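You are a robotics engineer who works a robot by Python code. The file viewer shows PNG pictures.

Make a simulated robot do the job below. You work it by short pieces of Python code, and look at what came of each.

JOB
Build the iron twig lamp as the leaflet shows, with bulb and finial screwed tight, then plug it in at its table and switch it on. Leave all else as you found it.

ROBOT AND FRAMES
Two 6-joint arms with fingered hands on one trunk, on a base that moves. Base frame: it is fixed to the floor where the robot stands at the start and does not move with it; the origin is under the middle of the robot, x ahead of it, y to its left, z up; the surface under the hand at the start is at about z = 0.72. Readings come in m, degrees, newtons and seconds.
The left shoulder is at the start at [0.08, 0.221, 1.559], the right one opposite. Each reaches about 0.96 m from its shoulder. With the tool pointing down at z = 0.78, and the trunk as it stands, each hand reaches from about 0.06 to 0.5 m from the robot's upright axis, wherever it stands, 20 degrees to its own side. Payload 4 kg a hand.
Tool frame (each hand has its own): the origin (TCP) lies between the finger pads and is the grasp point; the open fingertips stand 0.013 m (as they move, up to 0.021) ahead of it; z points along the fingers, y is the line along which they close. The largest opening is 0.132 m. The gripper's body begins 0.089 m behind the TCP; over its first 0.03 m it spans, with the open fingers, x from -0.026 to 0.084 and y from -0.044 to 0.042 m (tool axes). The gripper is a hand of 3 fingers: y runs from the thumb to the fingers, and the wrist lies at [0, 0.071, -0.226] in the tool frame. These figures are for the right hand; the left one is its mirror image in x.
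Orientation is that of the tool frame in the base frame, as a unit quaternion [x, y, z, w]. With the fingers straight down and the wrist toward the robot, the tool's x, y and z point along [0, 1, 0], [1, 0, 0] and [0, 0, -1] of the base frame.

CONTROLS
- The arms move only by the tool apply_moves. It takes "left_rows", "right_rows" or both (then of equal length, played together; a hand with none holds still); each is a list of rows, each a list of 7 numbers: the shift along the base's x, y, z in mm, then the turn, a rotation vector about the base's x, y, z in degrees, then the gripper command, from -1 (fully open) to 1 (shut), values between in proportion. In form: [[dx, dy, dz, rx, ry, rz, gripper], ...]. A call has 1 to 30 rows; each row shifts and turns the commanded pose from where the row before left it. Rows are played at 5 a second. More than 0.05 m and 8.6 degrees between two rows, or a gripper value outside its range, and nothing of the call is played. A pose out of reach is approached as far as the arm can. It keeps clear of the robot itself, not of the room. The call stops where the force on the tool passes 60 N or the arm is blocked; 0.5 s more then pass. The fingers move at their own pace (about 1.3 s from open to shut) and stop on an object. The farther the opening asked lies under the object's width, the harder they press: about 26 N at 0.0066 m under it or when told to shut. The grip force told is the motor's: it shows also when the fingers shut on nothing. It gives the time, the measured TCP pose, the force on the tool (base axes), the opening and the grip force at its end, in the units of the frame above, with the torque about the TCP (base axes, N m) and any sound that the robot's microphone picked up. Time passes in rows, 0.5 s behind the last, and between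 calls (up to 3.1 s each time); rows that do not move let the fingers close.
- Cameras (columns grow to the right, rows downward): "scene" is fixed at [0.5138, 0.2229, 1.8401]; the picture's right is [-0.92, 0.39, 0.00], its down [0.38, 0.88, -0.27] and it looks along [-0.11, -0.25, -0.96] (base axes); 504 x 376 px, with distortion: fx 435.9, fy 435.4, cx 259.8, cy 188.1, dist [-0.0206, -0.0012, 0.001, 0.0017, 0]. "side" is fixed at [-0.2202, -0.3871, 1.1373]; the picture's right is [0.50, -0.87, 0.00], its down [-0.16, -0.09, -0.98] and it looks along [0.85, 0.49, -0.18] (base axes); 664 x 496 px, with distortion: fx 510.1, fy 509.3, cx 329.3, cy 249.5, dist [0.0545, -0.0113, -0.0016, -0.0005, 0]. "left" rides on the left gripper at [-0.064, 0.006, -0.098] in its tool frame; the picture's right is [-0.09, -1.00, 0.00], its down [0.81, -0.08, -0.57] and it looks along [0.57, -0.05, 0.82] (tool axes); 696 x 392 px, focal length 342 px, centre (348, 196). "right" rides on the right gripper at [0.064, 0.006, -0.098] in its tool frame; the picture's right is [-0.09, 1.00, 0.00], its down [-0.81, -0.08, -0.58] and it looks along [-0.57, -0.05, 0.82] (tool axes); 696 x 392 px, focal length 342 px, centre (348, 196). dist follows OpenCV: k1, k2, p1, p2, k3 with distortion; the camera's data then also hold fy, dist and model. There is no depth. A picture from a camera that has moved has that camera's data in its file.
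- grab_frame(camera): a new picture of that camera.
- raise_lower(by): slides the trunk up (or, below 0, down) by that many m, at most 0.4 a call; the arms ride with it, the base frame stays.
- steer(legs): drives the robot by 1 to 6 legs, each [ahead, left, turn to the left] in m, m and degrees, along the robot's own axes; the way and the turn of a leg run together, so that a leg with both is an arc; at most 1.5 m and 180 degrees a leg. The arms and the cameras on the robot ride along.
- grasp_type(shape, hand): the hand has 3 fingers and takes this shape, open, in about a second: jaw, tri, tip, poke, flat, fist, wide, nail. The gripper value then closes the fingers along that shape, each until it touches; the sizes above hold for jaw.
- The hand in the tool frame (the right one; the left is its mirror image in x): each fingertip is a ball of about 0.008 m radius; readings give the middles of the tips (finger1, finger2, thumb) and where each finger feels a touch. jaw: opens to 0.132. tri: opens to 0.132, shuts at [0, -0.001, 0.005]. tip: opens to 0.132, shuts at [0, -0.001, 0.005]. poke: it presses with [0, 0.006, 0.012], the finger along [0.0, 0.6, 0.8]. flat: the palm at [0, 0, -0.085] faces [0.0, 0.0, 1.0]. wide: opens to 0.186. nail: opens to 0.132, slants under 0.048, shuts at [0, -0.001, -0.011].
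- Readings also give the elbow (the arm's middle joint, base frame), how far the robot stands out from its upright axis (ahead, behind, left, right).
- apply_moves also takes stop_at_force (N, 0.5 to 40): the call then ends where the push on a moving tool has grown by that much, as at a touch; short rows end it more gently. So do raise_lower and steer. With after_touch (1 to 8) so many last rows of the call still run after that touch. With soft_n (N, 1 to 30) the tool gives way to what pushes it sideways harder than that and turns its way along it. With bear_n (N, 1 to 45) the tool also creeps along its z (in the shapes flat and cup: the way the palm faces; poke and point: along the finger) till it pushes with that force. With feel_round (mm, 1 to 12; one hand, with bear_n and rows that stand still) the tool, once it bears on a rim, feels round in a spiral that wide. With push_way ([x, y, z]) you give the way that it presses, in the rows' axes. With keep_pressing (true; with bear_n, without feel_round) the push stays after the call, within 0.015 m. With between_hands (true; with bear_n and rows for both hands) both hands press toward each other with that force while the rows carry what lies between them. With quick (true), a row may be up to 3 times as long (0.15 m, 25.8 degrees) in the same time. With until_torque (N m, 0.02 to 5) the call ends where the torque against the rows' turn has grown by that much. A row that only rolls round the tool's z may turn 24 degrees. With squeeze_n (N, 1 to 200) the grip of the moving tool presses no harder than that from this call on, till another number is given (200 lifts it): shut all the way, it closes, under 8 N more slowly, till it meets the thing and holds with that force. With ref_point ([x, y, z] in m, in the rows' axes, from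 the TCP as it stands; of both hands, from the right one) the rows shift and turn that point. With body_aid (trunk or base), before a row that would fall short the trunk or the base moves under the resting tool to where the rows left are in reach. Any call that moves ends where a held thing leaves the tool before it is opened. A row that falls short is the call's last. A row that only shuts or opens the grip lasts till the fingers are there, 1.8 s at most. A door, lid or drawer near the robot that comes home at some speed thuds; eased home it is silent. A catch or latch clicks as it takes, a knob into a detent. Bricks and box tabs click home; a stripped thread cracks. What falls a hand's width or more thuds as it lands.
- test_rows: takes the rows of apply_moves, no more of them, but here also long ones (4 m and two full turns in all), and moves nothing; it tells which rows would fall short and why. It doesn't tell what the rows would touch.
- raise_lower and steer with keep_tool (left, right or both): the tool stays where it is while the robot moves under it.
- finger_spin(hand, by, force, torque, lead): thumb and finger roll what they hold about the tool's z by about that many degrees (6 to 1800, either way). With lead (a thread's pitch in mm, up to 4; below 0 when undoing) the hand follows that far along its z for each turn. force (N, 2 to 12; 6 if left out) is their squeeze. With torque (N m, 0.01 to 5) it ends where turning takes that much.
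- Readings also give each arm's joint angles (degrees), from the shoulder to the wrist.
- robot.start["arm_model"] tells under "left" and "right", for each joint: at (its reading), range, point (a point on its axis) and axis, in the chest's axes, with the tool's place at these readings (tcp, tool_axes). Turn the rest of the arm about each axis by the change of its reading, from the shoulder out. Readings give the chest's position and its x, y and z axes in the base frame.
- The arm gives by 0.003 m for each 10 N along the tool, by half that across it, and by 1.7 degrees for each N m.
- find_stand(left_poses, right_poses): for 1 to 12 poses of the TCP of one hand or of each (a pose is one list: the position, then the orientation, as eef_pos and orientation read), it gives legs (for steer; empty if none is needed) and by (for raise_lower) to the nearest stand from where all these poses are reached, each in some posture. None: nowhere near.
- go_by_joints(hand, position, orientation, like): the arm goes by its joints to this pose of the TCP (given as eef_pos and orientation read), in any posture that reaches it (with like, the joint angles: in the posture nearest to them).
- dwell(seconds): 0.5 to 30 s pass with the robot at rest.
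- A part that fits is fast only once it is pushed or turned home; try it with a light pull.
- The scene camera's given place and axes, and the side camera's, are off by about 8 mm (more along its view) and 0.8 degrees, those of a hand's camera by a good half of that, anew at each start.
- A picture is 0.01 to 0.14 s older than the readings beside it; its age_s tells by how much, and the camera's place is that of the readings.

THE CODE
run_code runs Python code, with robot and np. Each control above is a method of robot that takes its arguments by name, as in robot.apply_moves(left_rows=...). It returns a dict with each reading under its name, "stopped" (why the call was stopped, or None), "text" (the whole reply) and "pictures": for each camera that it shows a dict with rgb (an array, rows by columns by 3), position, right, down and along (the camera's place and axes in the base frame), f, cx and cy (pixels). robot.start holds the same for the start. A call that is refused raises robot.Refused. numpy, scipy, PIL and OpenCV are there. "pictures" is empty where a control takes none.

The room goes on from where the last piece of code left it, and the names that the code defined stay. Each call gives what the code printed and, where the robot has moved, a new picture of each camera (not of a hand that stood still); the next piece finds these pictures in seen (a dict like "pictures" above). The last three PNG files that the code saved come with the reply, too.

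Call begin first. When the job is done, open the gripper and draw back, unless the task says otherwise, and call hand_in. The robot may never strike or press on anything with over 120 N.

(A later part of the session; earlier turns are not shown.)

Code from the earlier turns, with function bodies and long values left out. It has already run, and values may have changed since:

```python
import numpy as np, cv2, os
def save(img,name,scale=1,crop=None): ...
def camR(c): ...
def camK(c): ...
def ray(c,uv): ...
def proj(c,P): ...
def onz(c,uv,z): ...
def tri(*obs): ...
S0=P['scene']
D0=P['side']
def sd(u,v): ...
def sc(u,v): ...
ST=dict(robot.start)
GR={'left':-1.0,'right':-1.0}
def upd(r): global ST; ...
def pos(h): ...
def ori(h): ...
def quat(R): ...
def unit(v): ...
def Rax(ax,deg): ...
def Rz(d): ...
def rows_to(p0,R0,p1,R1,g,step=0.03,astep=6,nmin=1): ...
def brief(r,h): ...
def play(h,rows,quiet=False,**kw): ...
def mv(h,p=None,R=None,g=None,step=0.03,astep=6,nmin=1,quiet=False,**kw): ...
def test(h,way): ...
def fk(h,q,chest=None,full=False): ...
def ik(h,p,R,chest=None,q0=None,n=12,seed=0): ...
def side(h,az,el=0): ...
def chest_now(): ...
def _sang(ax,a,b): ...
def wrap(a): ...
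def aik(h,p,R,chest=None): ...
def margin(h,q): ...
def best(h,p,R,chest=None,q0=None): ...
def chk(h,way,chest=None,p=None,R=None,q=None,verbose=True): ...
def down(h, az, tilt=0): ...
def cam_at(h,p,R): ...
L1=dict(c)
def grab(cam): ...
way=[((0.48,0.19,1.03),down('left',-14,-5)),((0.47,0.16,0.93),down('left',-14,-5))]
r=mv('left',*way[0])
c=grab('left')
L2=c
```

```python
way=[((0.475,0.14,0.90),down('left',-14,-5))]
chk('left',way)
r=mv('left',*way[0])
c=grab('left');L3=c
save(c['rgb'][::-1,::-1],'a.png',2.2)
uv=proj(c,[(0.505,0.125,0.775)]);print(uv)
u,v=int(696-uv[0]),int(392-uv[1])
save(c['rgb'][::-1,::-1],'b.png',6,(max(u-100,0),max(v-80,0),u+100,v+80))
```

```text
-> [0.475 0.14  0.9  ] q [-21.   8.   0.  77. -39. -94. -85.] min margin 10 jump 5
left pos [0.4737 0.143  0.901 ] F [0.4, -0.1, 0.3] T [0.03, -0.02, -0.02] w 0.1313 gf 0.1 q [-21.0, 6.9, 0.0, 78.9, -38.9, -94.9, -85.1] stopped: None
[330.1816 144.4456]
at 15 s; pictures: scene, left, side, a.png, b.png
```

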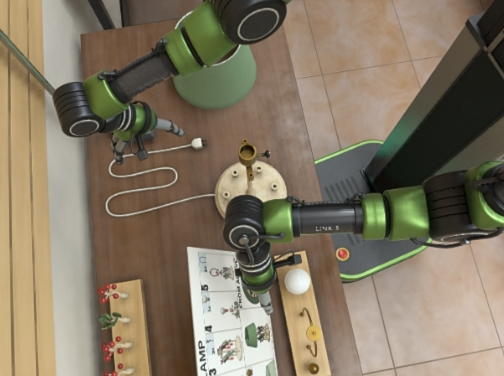

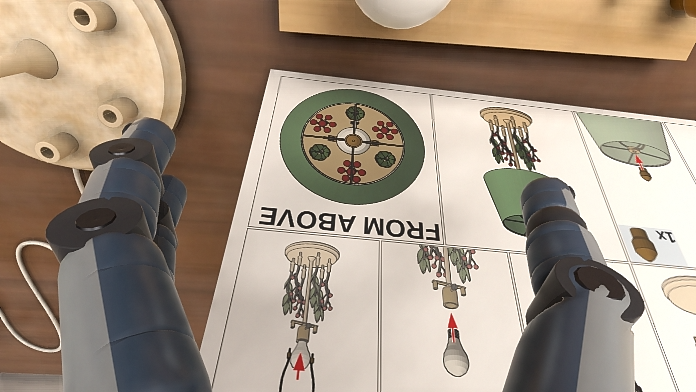

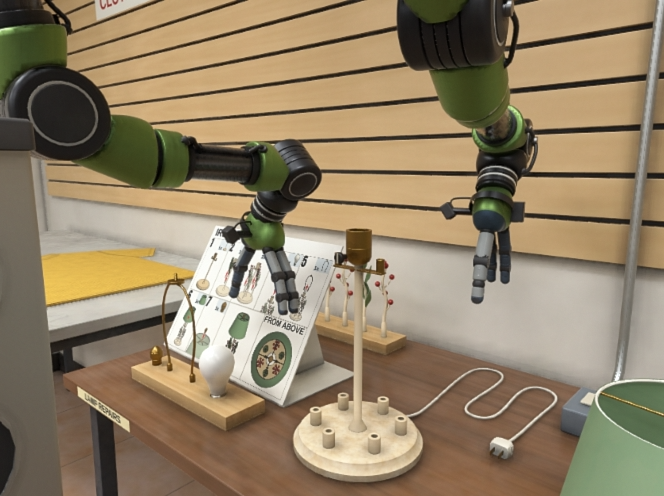

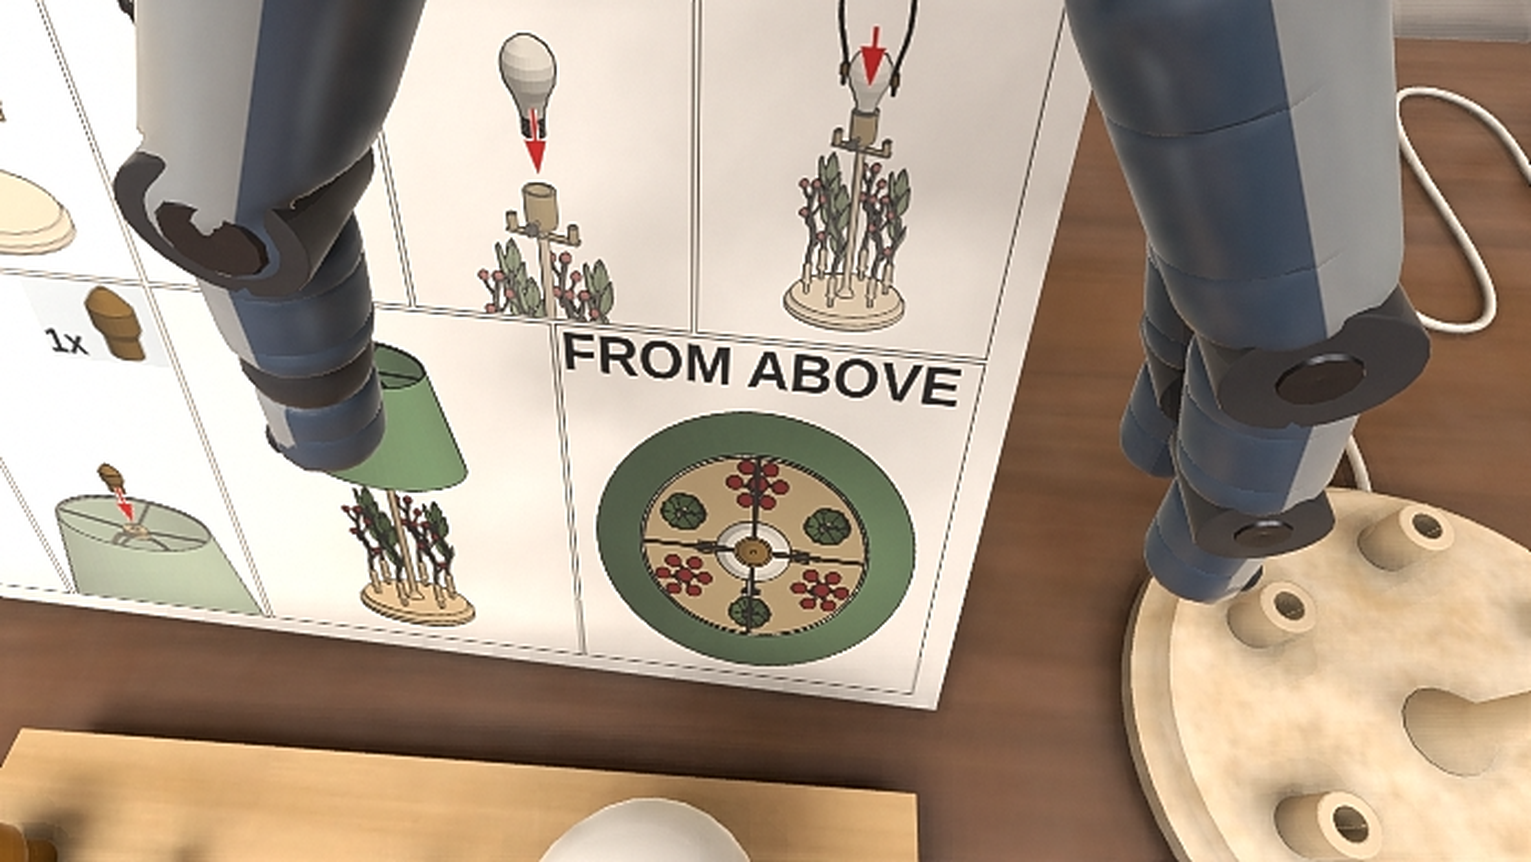

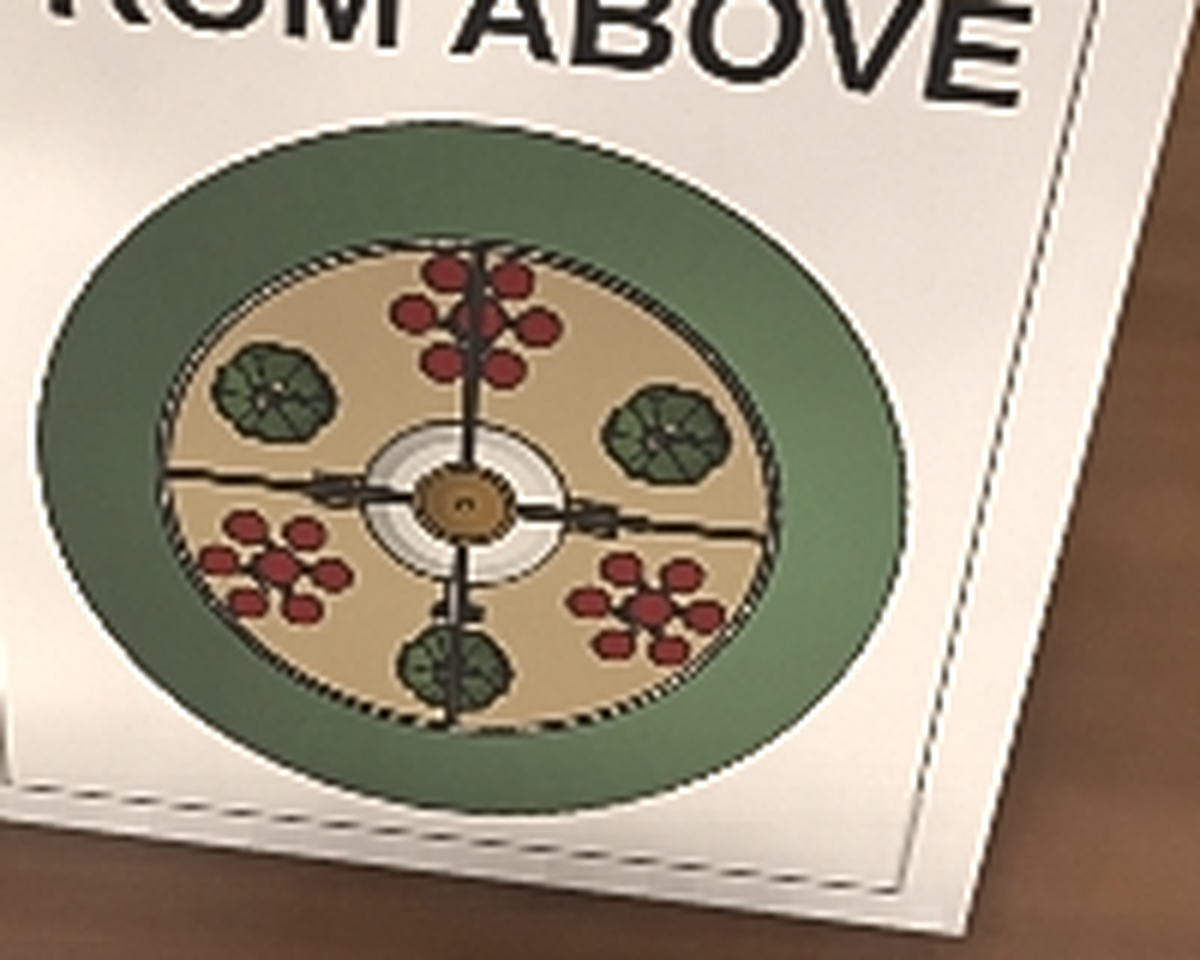

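```python
way=[((0.49,0.19,1.08),down('left',-14,0)),((0.72,0.17,1.08),down('left',-14,5))]
chk('left',way)
for p,R in way: r=mv('left',p,R)
c=grab('left');L4=c
save(c['rgb'][::-1,::-1],'a.png',2.2)
```

```text
-> [0.49 0.19 1.08] q [ -14.    7.    0.  109.  -43. -109. -107.] min margin 6 jump 4
  -> [0.72 0.17 1.08] q [-11.  40.   0.  57. -40. -90. -94.] min margin 7 jump 7
left pos [0.4893 0.1895 1.0808] F [0.6, -0.9, 0.1] T [-0.02, -0.01, 0.04] w 0.1313 gf 0.0 q [-14.5, 6.3, 0.0, 109.9, -43.5, -110.0, -107.4] stopped: None
left pos [0.7216 0.1698 1.078 ] F [-0.9, 0.0, -0.6] T [-0.05, 0.0, 0.03] w 0.1313 gf 0.2 q [-10.9, 39.5, 0.0, 59.0, -39.6, -90.8, -94.4] stopped: None
at 19 s; pictures: scene, left, side, a.png
```

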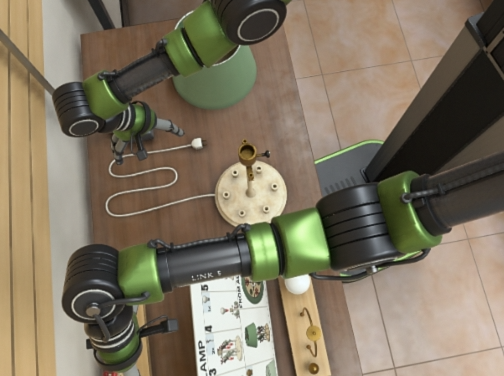

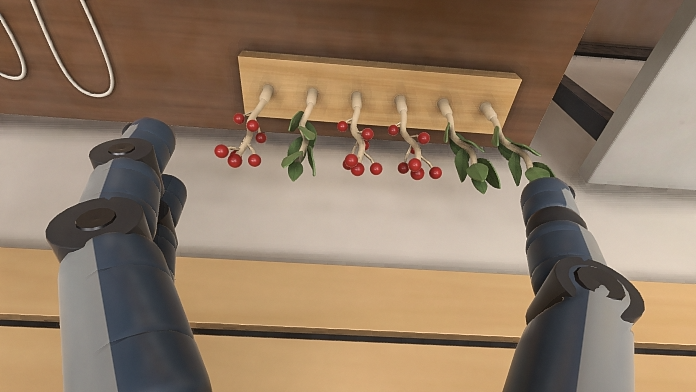

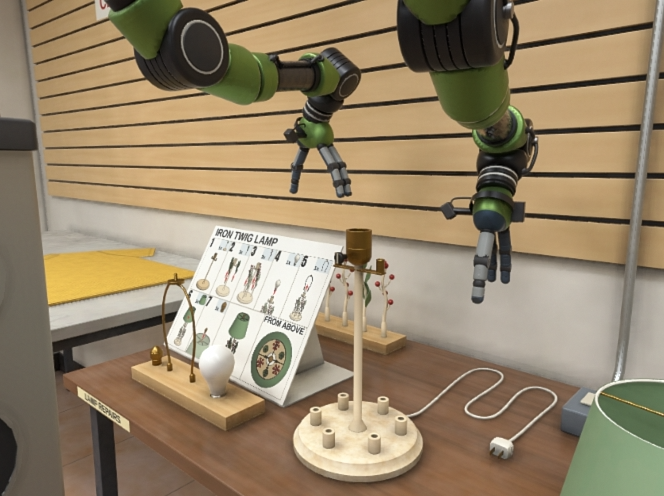

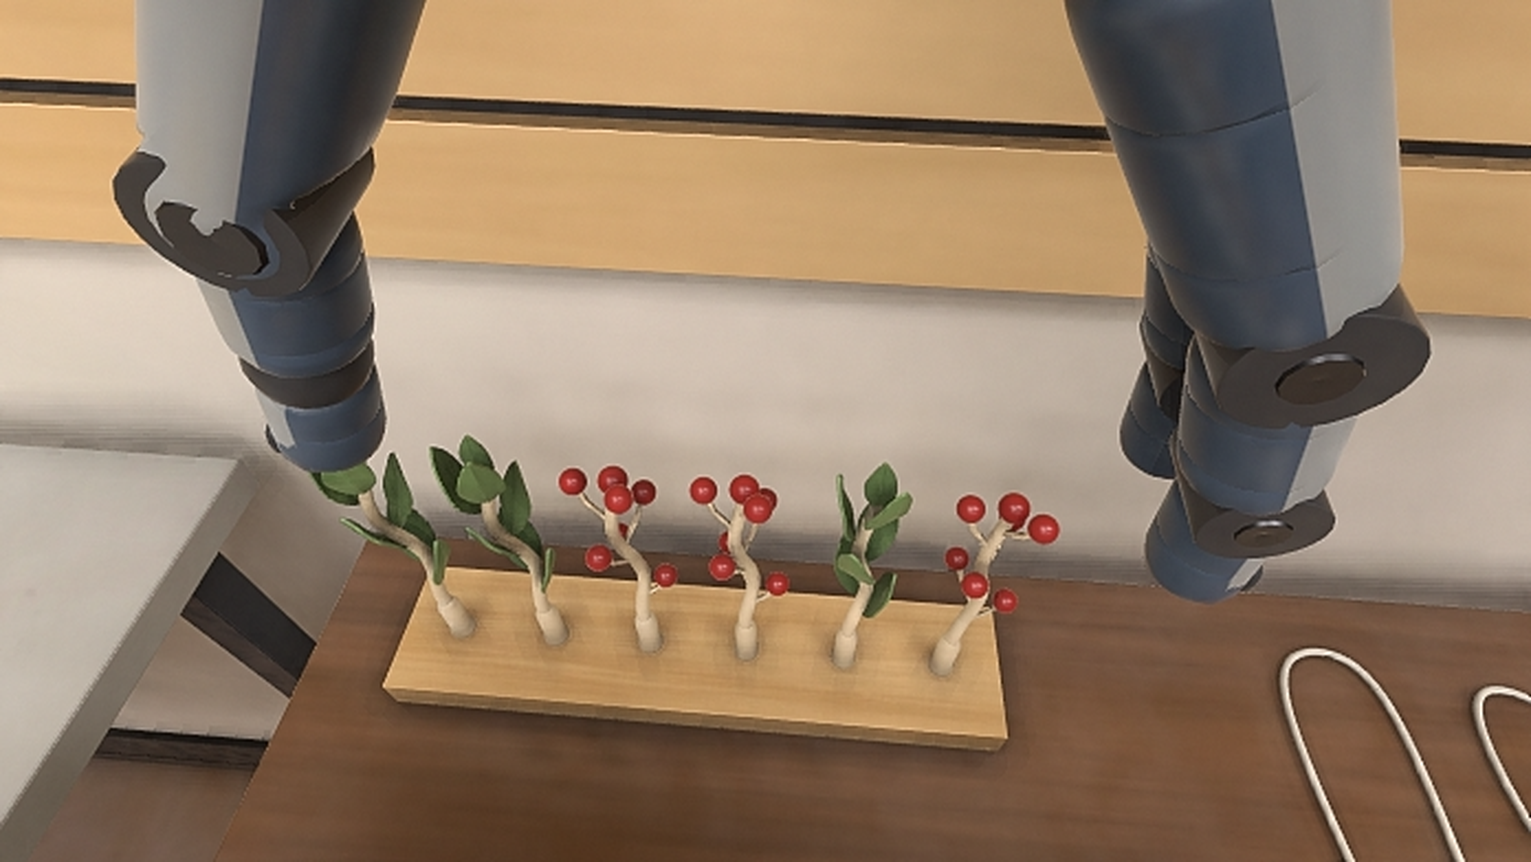

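```python
def fl(u,v,s=2.2): return (696-u/s-0.5,392-v/s-0.5)   # flipped, scaled picture -> raw pixel
feet=[(943,666),(844,659),(747,650),(651,643),(556,636),(463,628)]
print(tri((L4,fl(*feet[0])),(S0,sc(377,886)),(D0,sd(924,480))))
print(tri((L4,fl(*feet[1])),(S0,sc(382,961))))
print(tri((L4,fl(*feet[2])),(S0,sc(387,1035)),(D0,sd(788,438))))
for f in feet: print(onz(L4,fl(*f),0.738))
print('top berry',tri((L4,fl(1014,509)),(L1,(696-(150+1250/3.5),392-(125/3.5)))))
def l1(u,v): return (696-(150+u/3.5)-0.5,392-v/3.5-0.5)
print('top berry3',tri((L4,fl(745,489)),(L1,l1(932,110))))
print('top berry4',tri((L4,fl(613,480)),(L1,l1(784,104))))
print('leaf tip2',tri((L4,fl(886,463)),(L1,l1(1101,53))))
for az in (0,30,45,60,75):
  for tilt in (0,20,40):
    print(az,tilt,[np.round(q) for q in aik('right',(0.66,-0.15,0.98),down('right',az,tilt))])
```

```text
(array([0.8064, 0.0512, 0.7342]), [0.0089, 0.0049, 0.0042])
(array([0.7946, 0.1187, 0.8147]), [0.0031, 0.0031])
(array([0.835 , 0.1657, 0.7337]), [0.008, 0.0037, 0.0043])
[0.8112 0.0448 0.738 ]
[0.824  0.1024 0.738 ]
[0.8379 0.1592 0.738 ]
[0.8507 0.2162 0.738 ]
[0.8635 0.2733 0.738 ]
[0.877  0.3298 0.738 ]
top berry (array([0.8113, 0.0438, 0.9035]), [0.0018, 0.0018])
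top berry3 (array([0.841 , 0.1586, 0.901 ]), [0.0006, 0.0006])
top berry4 (array([0.8539, 0.2157, 0.901 ]), [0.0003, 0.0003])
leaf tip2 (array([0.828 , 0.1014, 0.9259]), [0.0005, 0.0005])
0 0 [array([-14.,  39.,   0.,  44., -39., -93., -74.]), array([-14.,  39.,   0.,  44., 141.,  93., 106.])]
0 20 [array([-16.,  23.,   0.,  67., -44., -86., -65.]), array([-16.,  23.,   0.,  67., 136.,  86., 115.])]
0 40 [array([-18.,  12.,   0.,  76., -53., -74., -48.]), array([-18.,  12.,   0.,  76., 127.,  74., 132.])]
30 0 [array([ -14.,   30.,    0.,   59.,  -39.,  -78., -102.]), array([-14.,  30.,   0.,  59., 141.,  78.,  78.])]
30 20 [array([-11.,  17.,   0.,  77., -35., -66., -95.]), array([-11.,  17.,   0.,  77., 145.,  66.,  85.])]
30 40 [array([ -8.,   7.,   0.,  83., -35., -46., -82.]), array([ -8.,   7.,   0.,  83., 145.,  46.,  98.])]
45 0 [array([ -13.,   27.,    0.,   64.,  -35.,  -71., -116.]), array([-13.,  27.,   0.,  64., 145.,  71.,  64.])]
45 20 [array([  -8.,   15.,    0.,   78.,  -25.,  -57., -113.]), array([ -8.,  15.,   0.,  78., 155.,  57.,  67.])]
45 40 [array([  -3.,    7.,    0.,   82.,  -14.,  -37., -110.]), array([ -3.,   7.,   0.,  82., 166.,  37.,  70.])]
60 0 [array([ -12.,   24.,    0.,   68.,  -29.,  -63., -132.]), array([-12.,  24.,   0.,  68., 151.,  63.,  48.])]
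60 20 [array([  -5.,   16.,    0.,   78.,  -11.,  -51., -134.]), array([ -5.,  16.,   0.,  78., 169.,  51.,  46.])]
60 40 [array([   2.,   10.,    0.,   79.,   13.,  -36., -144.]), array([   2.,   10.,    0.,   79., -167.,   36.,   36.])]
75 0 [array([ -10.,   22.,    0.,   71.,  -19.,  -57., -150.]), array([-10.,  22.,   0.,  71., 161.,  57.,  30.])]
75 20 [array([  -2.,   17.,    0.,   76.,    5.,  -49., -157.]), array([  -2.,   17.,    0.,   76., -175.,   49.,   23.])]
75 40 [array([   6.,   16.,    0.,   72.,   35.,  -42., -172.]), array([   6.,   16.,    0.,   72., -145.,   42.,    8.])]
at 19 s; pictures: none, as the robot has not moved
```

```python
wl=[((0.55,0.33,1.10),down('left',-14,10))]
chk('left',wl)
wr=[((0.60,-0.25,0.93),down('right',-50,0)),((0.64,-0.24,0.94),down('right',10,5)),((0.70,-0.17,0.92),down('right',55,20))]
w=chk('right',wr)
for p,R in wl: mv('left',p,R)
for p,R in wr: mv('right',p,R)
c=grab('right');R1c=c
save(c['rgb'][::-1,::-1],'a.png',2.2)
```

```text
-> [0.55 0.33 1.1 ] q [   7.    9.    0.  109.  -33.  -92. -117.] min margin 21 jump 6
  -> [ 0.6  -0.25  0.93] q [  -2.   37.    0.   39.  -25. -107.  -39.] min margin 1 jump 5
  -> [ 0.64 -0.24  0.94] q [ -5.  25.   0.  59. -40. -79. -87.] min margin 9 jump 3
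  -> [ 0.7  -0.17  0.92] q [  -3.   24.    0.   55.  -18.  -38. -124.] min margin 40 jump 5
left pos [0.5498 0.3291 1.1014] F [0.6, 0.6, -0.4] T [0.01, -0.03, 0.03] w 0.1313 gf 0.0 q [7.1, 8.8, 0.0, 110.0, -33.3, -92.8, -116.7] stopped: None
right pos [ 0.5986 -0.2508  0.93  ] F [-0.8, -0.5, 0.4] T [0.04, -0.04, -0.01] w 0.1319 gf 0.1 q [-1.6, 34.6, 0.0, 42.4, -24.8, -108.3, -39.5] stopped: None
right pos [ 0.6396 -0.2394  0.94  ] F [0.8, -0.4, 0.0] T [-0.02, 0.02, -0.02] w 0.1319 gf 0.1 q [-5.3, 24.8, 0.0, 60.2, -40.6, -79.5, -87.3] stopped: None
right pos [ 0.7015 -0.171   0.9205] F [-0.3, -0.4, -0.7] T [-0.01, 0.0, 0.0] w 0.1319 gf 0.1 q [-3.1, 23.9, 0.0, 55.9, -17.5, -38.1, -125.0] stopped: None
at 29 s; pictures: scene, right, left, side, a.png
```

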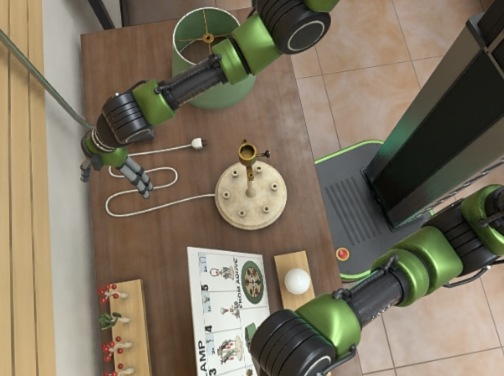

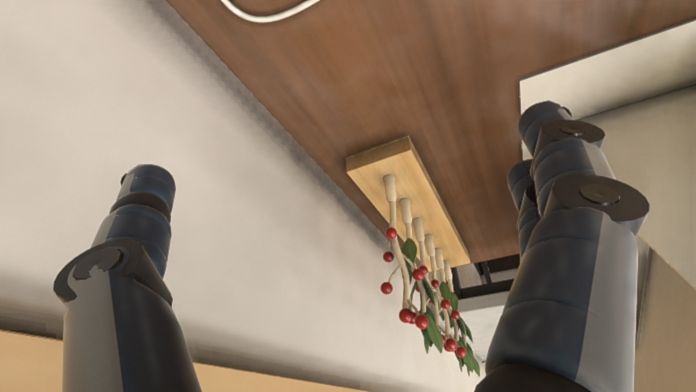

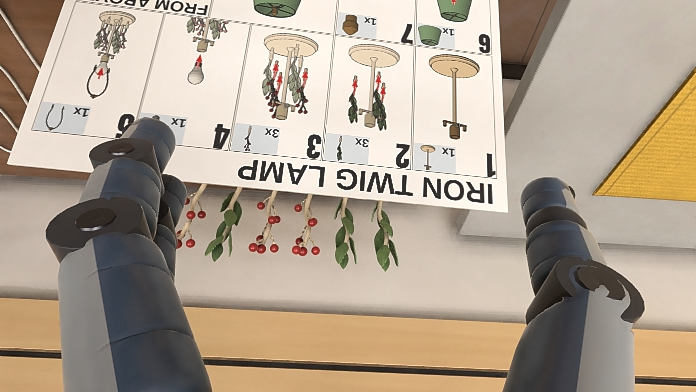

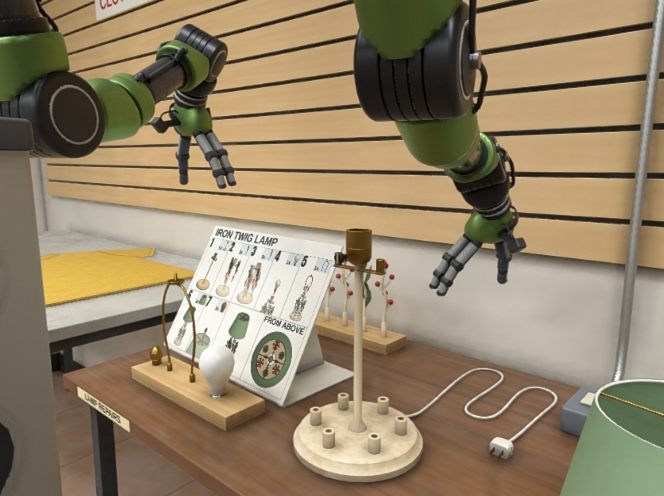

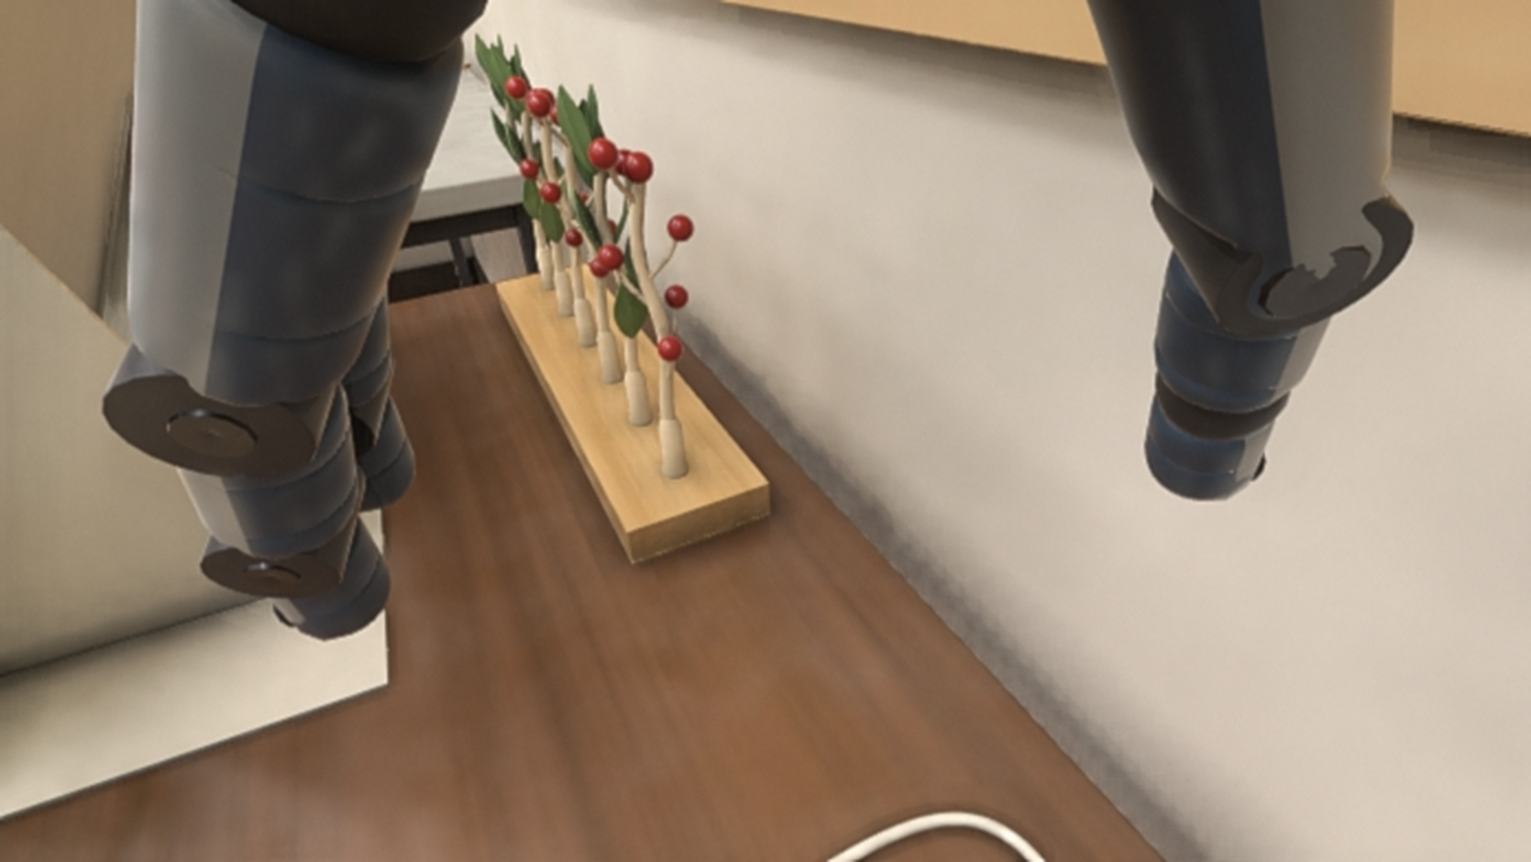

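```python
import time
NN=np.array([np.cos(np.radians(13)),-np.sin(np.radians(13)),0]);LL=np.array([np.sin(np.radians(13)),np.cos(np.radians(13)),0]);ZZ=np.array([0,0,1.])
def nl(p): p=np.array(p);return np.array([p@NN,p@LL,p[2]])
def W(n,l,z): return n*NN+l*LL+z*ZZ
ims=[]
for shp in ('jaw','tri','tip','nail'):
    upd(robot.grasp_type(shape=shp,hand='right'))
    print(shp,'open',ST['right_fingertips'])
    for g in (0.5,0.8):
        r=play('right',[[0,0,0,0,0,0,g]]*2,quiet=True)
        print(shp,g,r['right_width'],r['right_fingertips'])
    a=grab('right')['rgb'][::-1,::-1][:, 130:560];b=grab('side')['rgb'][170:330,400:560]
    b=cv2.resize(b,(392,392),interpolation=cv2.INTER_CUBIC)
    ims.append(np.hstack([a,b]))
save(np.vstack([np.hstack(ims[:2]),np.hstack(ims[2:])]),'a.png')
upd(robot.grasp_type(shape='jaw',hand='right'));GR['right']=-1
```

```text
jaw open [[0.012, 0.0739, 0.0056], [-0.0124, 0.0739, 0.005], [0.0005, -0.0744, 0.0034]]
jaw 0.5 0.0306 [[0.0121, 0.0232, 0.0053], [-0.0129, 0.0228, 0.005], [0.0003, -0.0244, 0.0041]]
jaw 0.8 0.0128 [[0.0119, 0.0128, 0.0054], [-0.0119, 0.0146, 0.0043], [-0.0001, -0.015, 0.0041]]
tri open [[0.0125, 0.0717, 0.0062], [-0.0119, 0.0721, 0.0064], [0.0008, -0.0736, 0.0039]]
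tri 0.5 0.0313 [[0.0129, 0.0239, 0.0068], [-0.0115, 0.0238, 0.0058], [-0.0004, -0.0245, 0.0045]]
tri 0.8 0.0146 [[0.0119, 0.0151, 0.0044], [-0.0119, 0.0153, 0.0046], [0.0006, -0.0162, 0.0042]]
tip open [[0.0121, 0.072, 0.0067], [-0.0118, 0.0727, 0.0058], [0.0, -0.0745, 0.0048]]
tip 0.5 0.0316 [[0.0129, 0.024, 0.0052], [-0.0116, 0.0238, 0.0047], [-0.0001, -0.0248, 0.0043]]
tip 0.8 0.0139 [[0.0125, 0.015, 0.0047], [-0.0116, 0.0155, 0.0047], [0.0006, -0.0145, 0.0042]]
nail open [[0.0123, 0.0717, 0.0057], [-0.0114, 0.0713, 0.0058], [-0.0007, -0.0735, 0.0056]]
nail 0.5 0.0337 [[0.0127, 0.0244, -0.0112], [-0.0119, 0.0245, -0.0108], [0.0001, -0.0242, -0.0118]]
nail 0.8 0.0139 [[0.0121, 0.015, -0.0115], [-0.0122, 0.0154, -0.0115], [0.0001, -0.0149, -0.0122]]
at 48 s; pictures: scene, right, side, a.png
```

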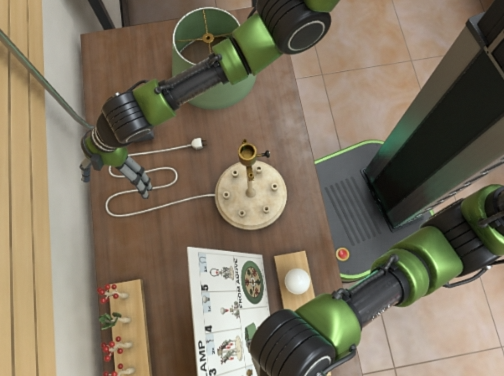

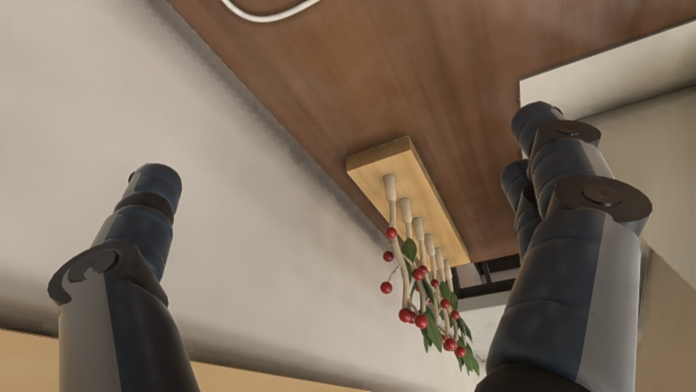

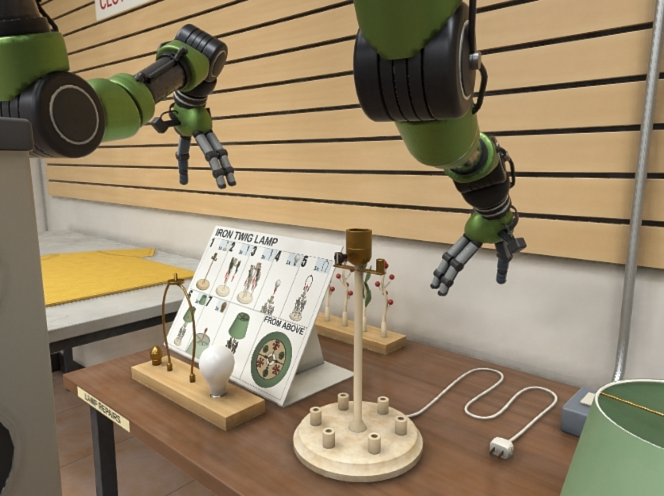

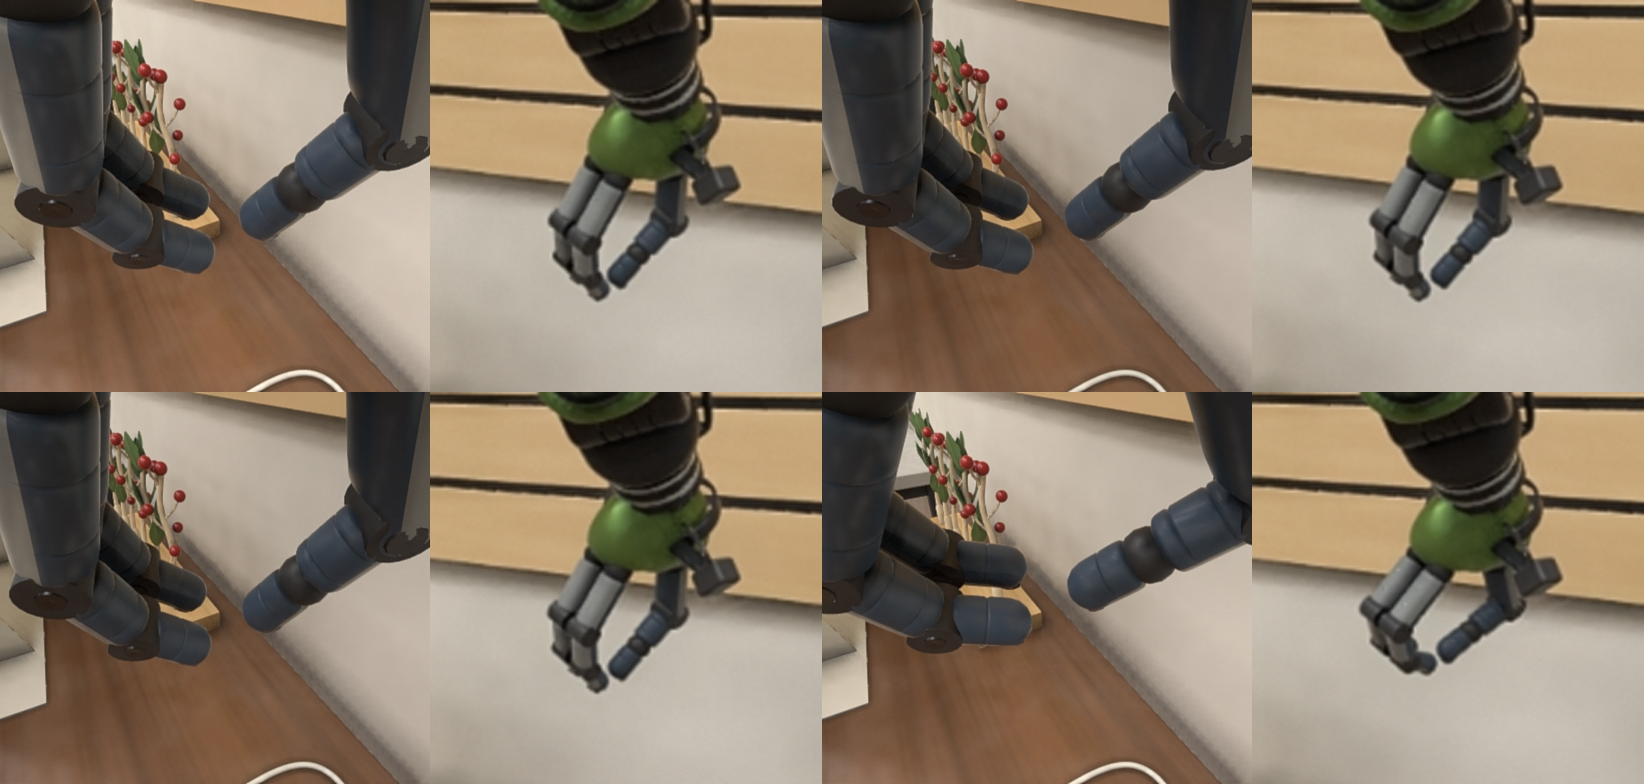

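```python
SN=[]
def snap(cam,tag=''):
    c=dict(grab(cam));c['cam']=cam;c['tag']=tag
    if cam in('left','right'): c['tp']=pos(cam);c['tR']=ori(cam)
    SN.append(c);return c
for c in (L1,L2,L3,L4): c['cam']='left';c['tag']='';SN.append(c)
R1c['cam']='right';SN.append(R1c)
for h in('left','right'):
    c=snap(h);print(c['tR'].T@(c['position']-c['tp']),camR(c)@c['tR'])
def dn(h,a,tilt=0): return down(h,a-13,tilt)
def sdn(h,a,el=0): return side(h,a-13,el)
print('right now',nl(pos('right')))
print('plate corner',nl(onz(R1c,fl(388,683),0.715)),nl(onz(D0,sd(818,603),0.715)))
print('wedge rear bottom',nl(onz(D0,sd(715,568),0.715)))
print('table back edge',nl(onz(R1c,fl(1160,858),0.712)),nl(onz(R1c,fl(700,372),0.712)))
print('rack corners',nl(onz(R1c,fl(633,562),0.712)),nl(onz(R1c,fl(770,514),0.712)))
print('twig1 foot',tri((R1c,fl(675,470)),(L4,fl(943,666))))
print('twig1 top',tri((R1c,fl(637,167)),(L4,fl(1014,509))))
way=[(W(0.70,0.08,0.87),dn('right',75,25))]
chk('right',way)
play('right',[[0,0,0,0,0,0,0.2]]*2,quiet=True)
mv('right',*way[0])
c=snap('right');R2c=c
save(c['rgb'][::-1,::-1],'a.png',2.2)
```

```text
[-0.0648  0.0054 -0.1006] [[-0.094  -0.9955  0.0009]
 [ 0.8162 -0.0776 -0.5725]
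 [ 0.5699 -0.0531  0.82  ]]
[ 0.0656  0.0079 -0.0956] [[-0.0943  0.9955 -0.0019]
 [-0.816  -0.0783 -0.5727]
 [-0.5702 -0.0525  0.8198]]
right now [ 0.7217 -0.009   0.9207]
plate corner [0.6177 0.1684 0.715 ] [0.6064 0.1845 0.715 ]
wedge rear bottom [0.6031 0.2616 0.715 ]
table back edge [ 0.8517 -0.0362  0.712 ] [0.8418 0.3512 0.712 ]
rack corners [0.7367 0.1904 0.712 ] [0.8155 0.1892 0.712 ]
twig1 foot (array([0.8094, 0.0446, 0.7345]), [0.003, 0.003])
twig1 top (array([0.8106, 0.0453, 0.899 ]), [0.0037, 0.0037])
  -> [ 0.7001 -0.0795  0.87  ] q [ -10.   33.    0.   30.  -25.  -19. -112.] min margin 28 jump 7
right pos [ 0.6991 -0.0778  0.8698] F [-1.1, -0.3, 0.1] T [-0.03, 0.01, -0.01] w 0.0525 gf 0.0 q [-10.2, 31.0, 0.0, 33.8, -23.4, -21.1, -114.1] stopped: None
at 51 s; pictures: scene, right, side, a.png
```

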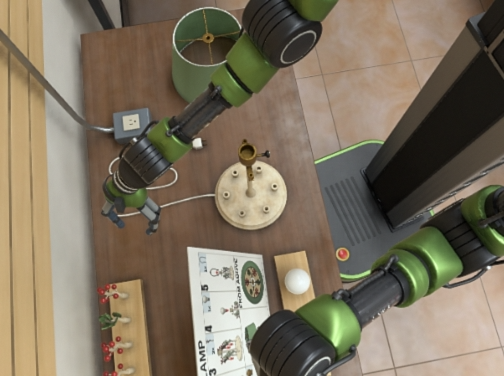

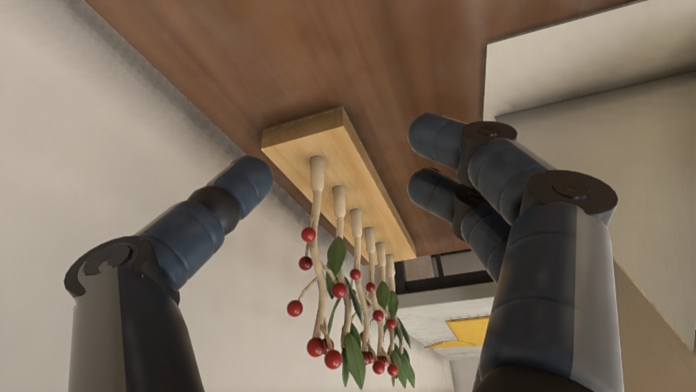

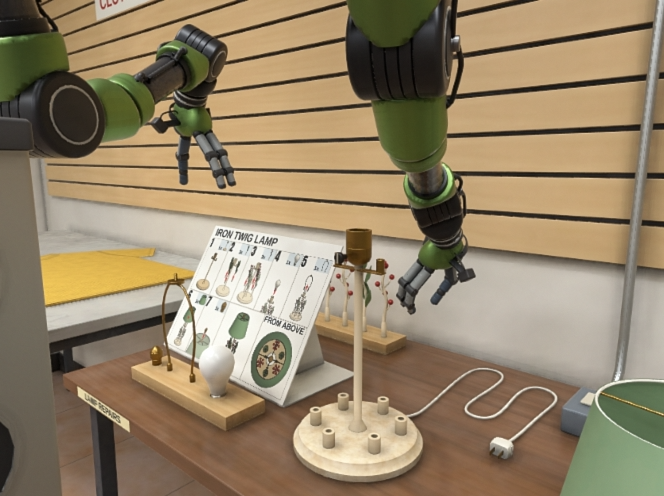

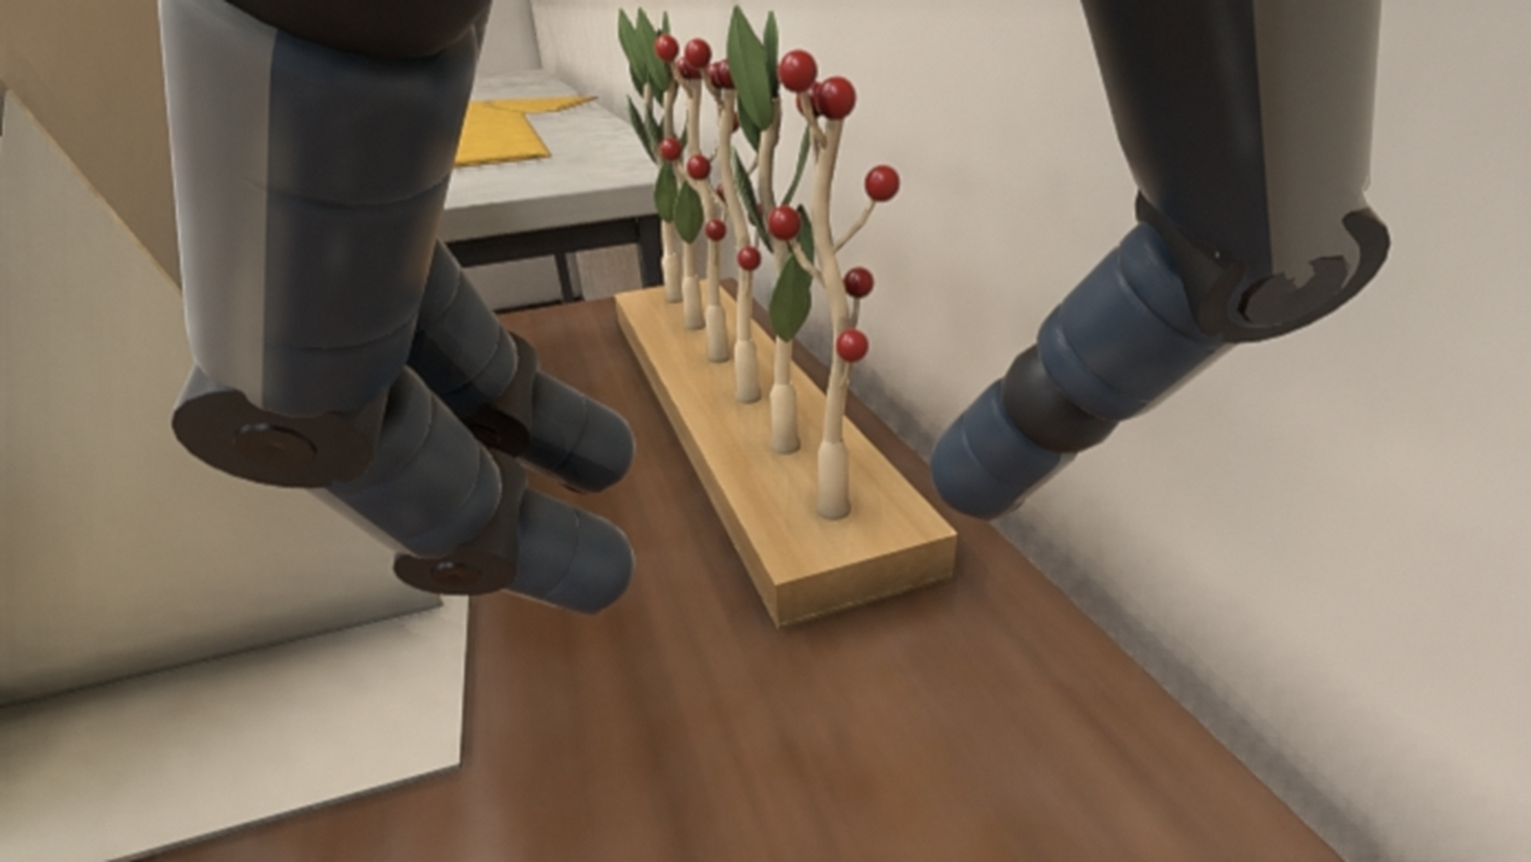

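```python
for z in (0.1,0.15,0.2,0.25):
    print(z,[np.round(onz(S0,sc(*uv),z)[:2],3).tolist() for uv in [(1178,690),(1090,512),(1030,838),(1240,770),(1305,670),(950,490),(1100,425),(1028,762),(1275,650)]])
print('trunk', [onz(S0,sc(1405,65),z) for z in (1.0,1.1,1.2)])
way=[(W(0.42,0.60,1.12),dn('left',20,0)),(W(0.36,0.66,1.12),dn('left',60,0))]
chk('left',way)
for p,R in way:
    mv('left',p,R); c=snap('left')
save(SN[-2]['rgb'][::-1,::-1],'a.png',2)
save(SN[-1]['rgb'][::-1,::-1],'b.png',2)
L5,L6=SN[-2],SN[-1]
```

```text
0.1 [[-0.106, 0.139], [-0.112, -0.133], [0.164, 0.237], [-0.131, 0.267], [-0.278, 0.183], [0.054, -0.24], [-0.185, -0.244], [0.122, 0.147], [-0.254, 0.143]]
0.15 [[-0.089, 0.142], [-0.094, -0.123], [0.174, 0.236], [-0.113, 0.266], [-0.255, 0.184], [0.068, -0.226], [-0.165, -0.231], [0.134, 0.149], [-0.232, 0.145]]
0.2 [[-0.071, 0.144], [-0.076, -0.113], [0.184, 0.236], [-0.094, 0.265], [-0.232, 0.185], [0.081, -0.213], [-0.145, -0.218], [0.145, 0.151], [-0.21, 0.147]]
0.25 [[-0.053, 0.147], [-0.058, -0.102], [0.194, 0.236], [-0.076, 0.263], [-0.21, 0.186], [0.094, -0.2], [-0.124, -0.204], [0.156, 0.153], [-0.188, 0.15]]
trunk [array([-0.1702, -0.1734,  1.    ]), array([-0.0887, -0.1262,  1.1   ]), array([-0.0073, -0.079 ,  1.2   ])]
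  -> [0.5442 0.4901 1.12  ] q [  23.   24.    0.   91.  -39. -100. -118.] min margin 15 jump 3
  -> [0.4992 0.5621 1.12  ] q [  32.   31.    0.   81.  -44. -116.  -93.] min margin -1 jump 3
left pos [0.543  0.4914 1.12  ] F [0.0, -1.0, 0.4] T [-0.04, 0.01, 0.0] w 0.1313 gf 0.0 q [23.1, 23.6, 0.0, 92.7, -38.7, -100.2, -119.3] stopped: None
left pos [0.5001 0.5563 1.1189] F [0.1, -0.3, 0.1] T [-0.03, 0.0, 0.01] w 0.1313 gf 0.1 q [31.3, 29.2, 0.0, 83.5, -43.8, -115.3, -95.3] stopped: None
at 55 s; pictures: scene, left, side, a.png, b.png
```

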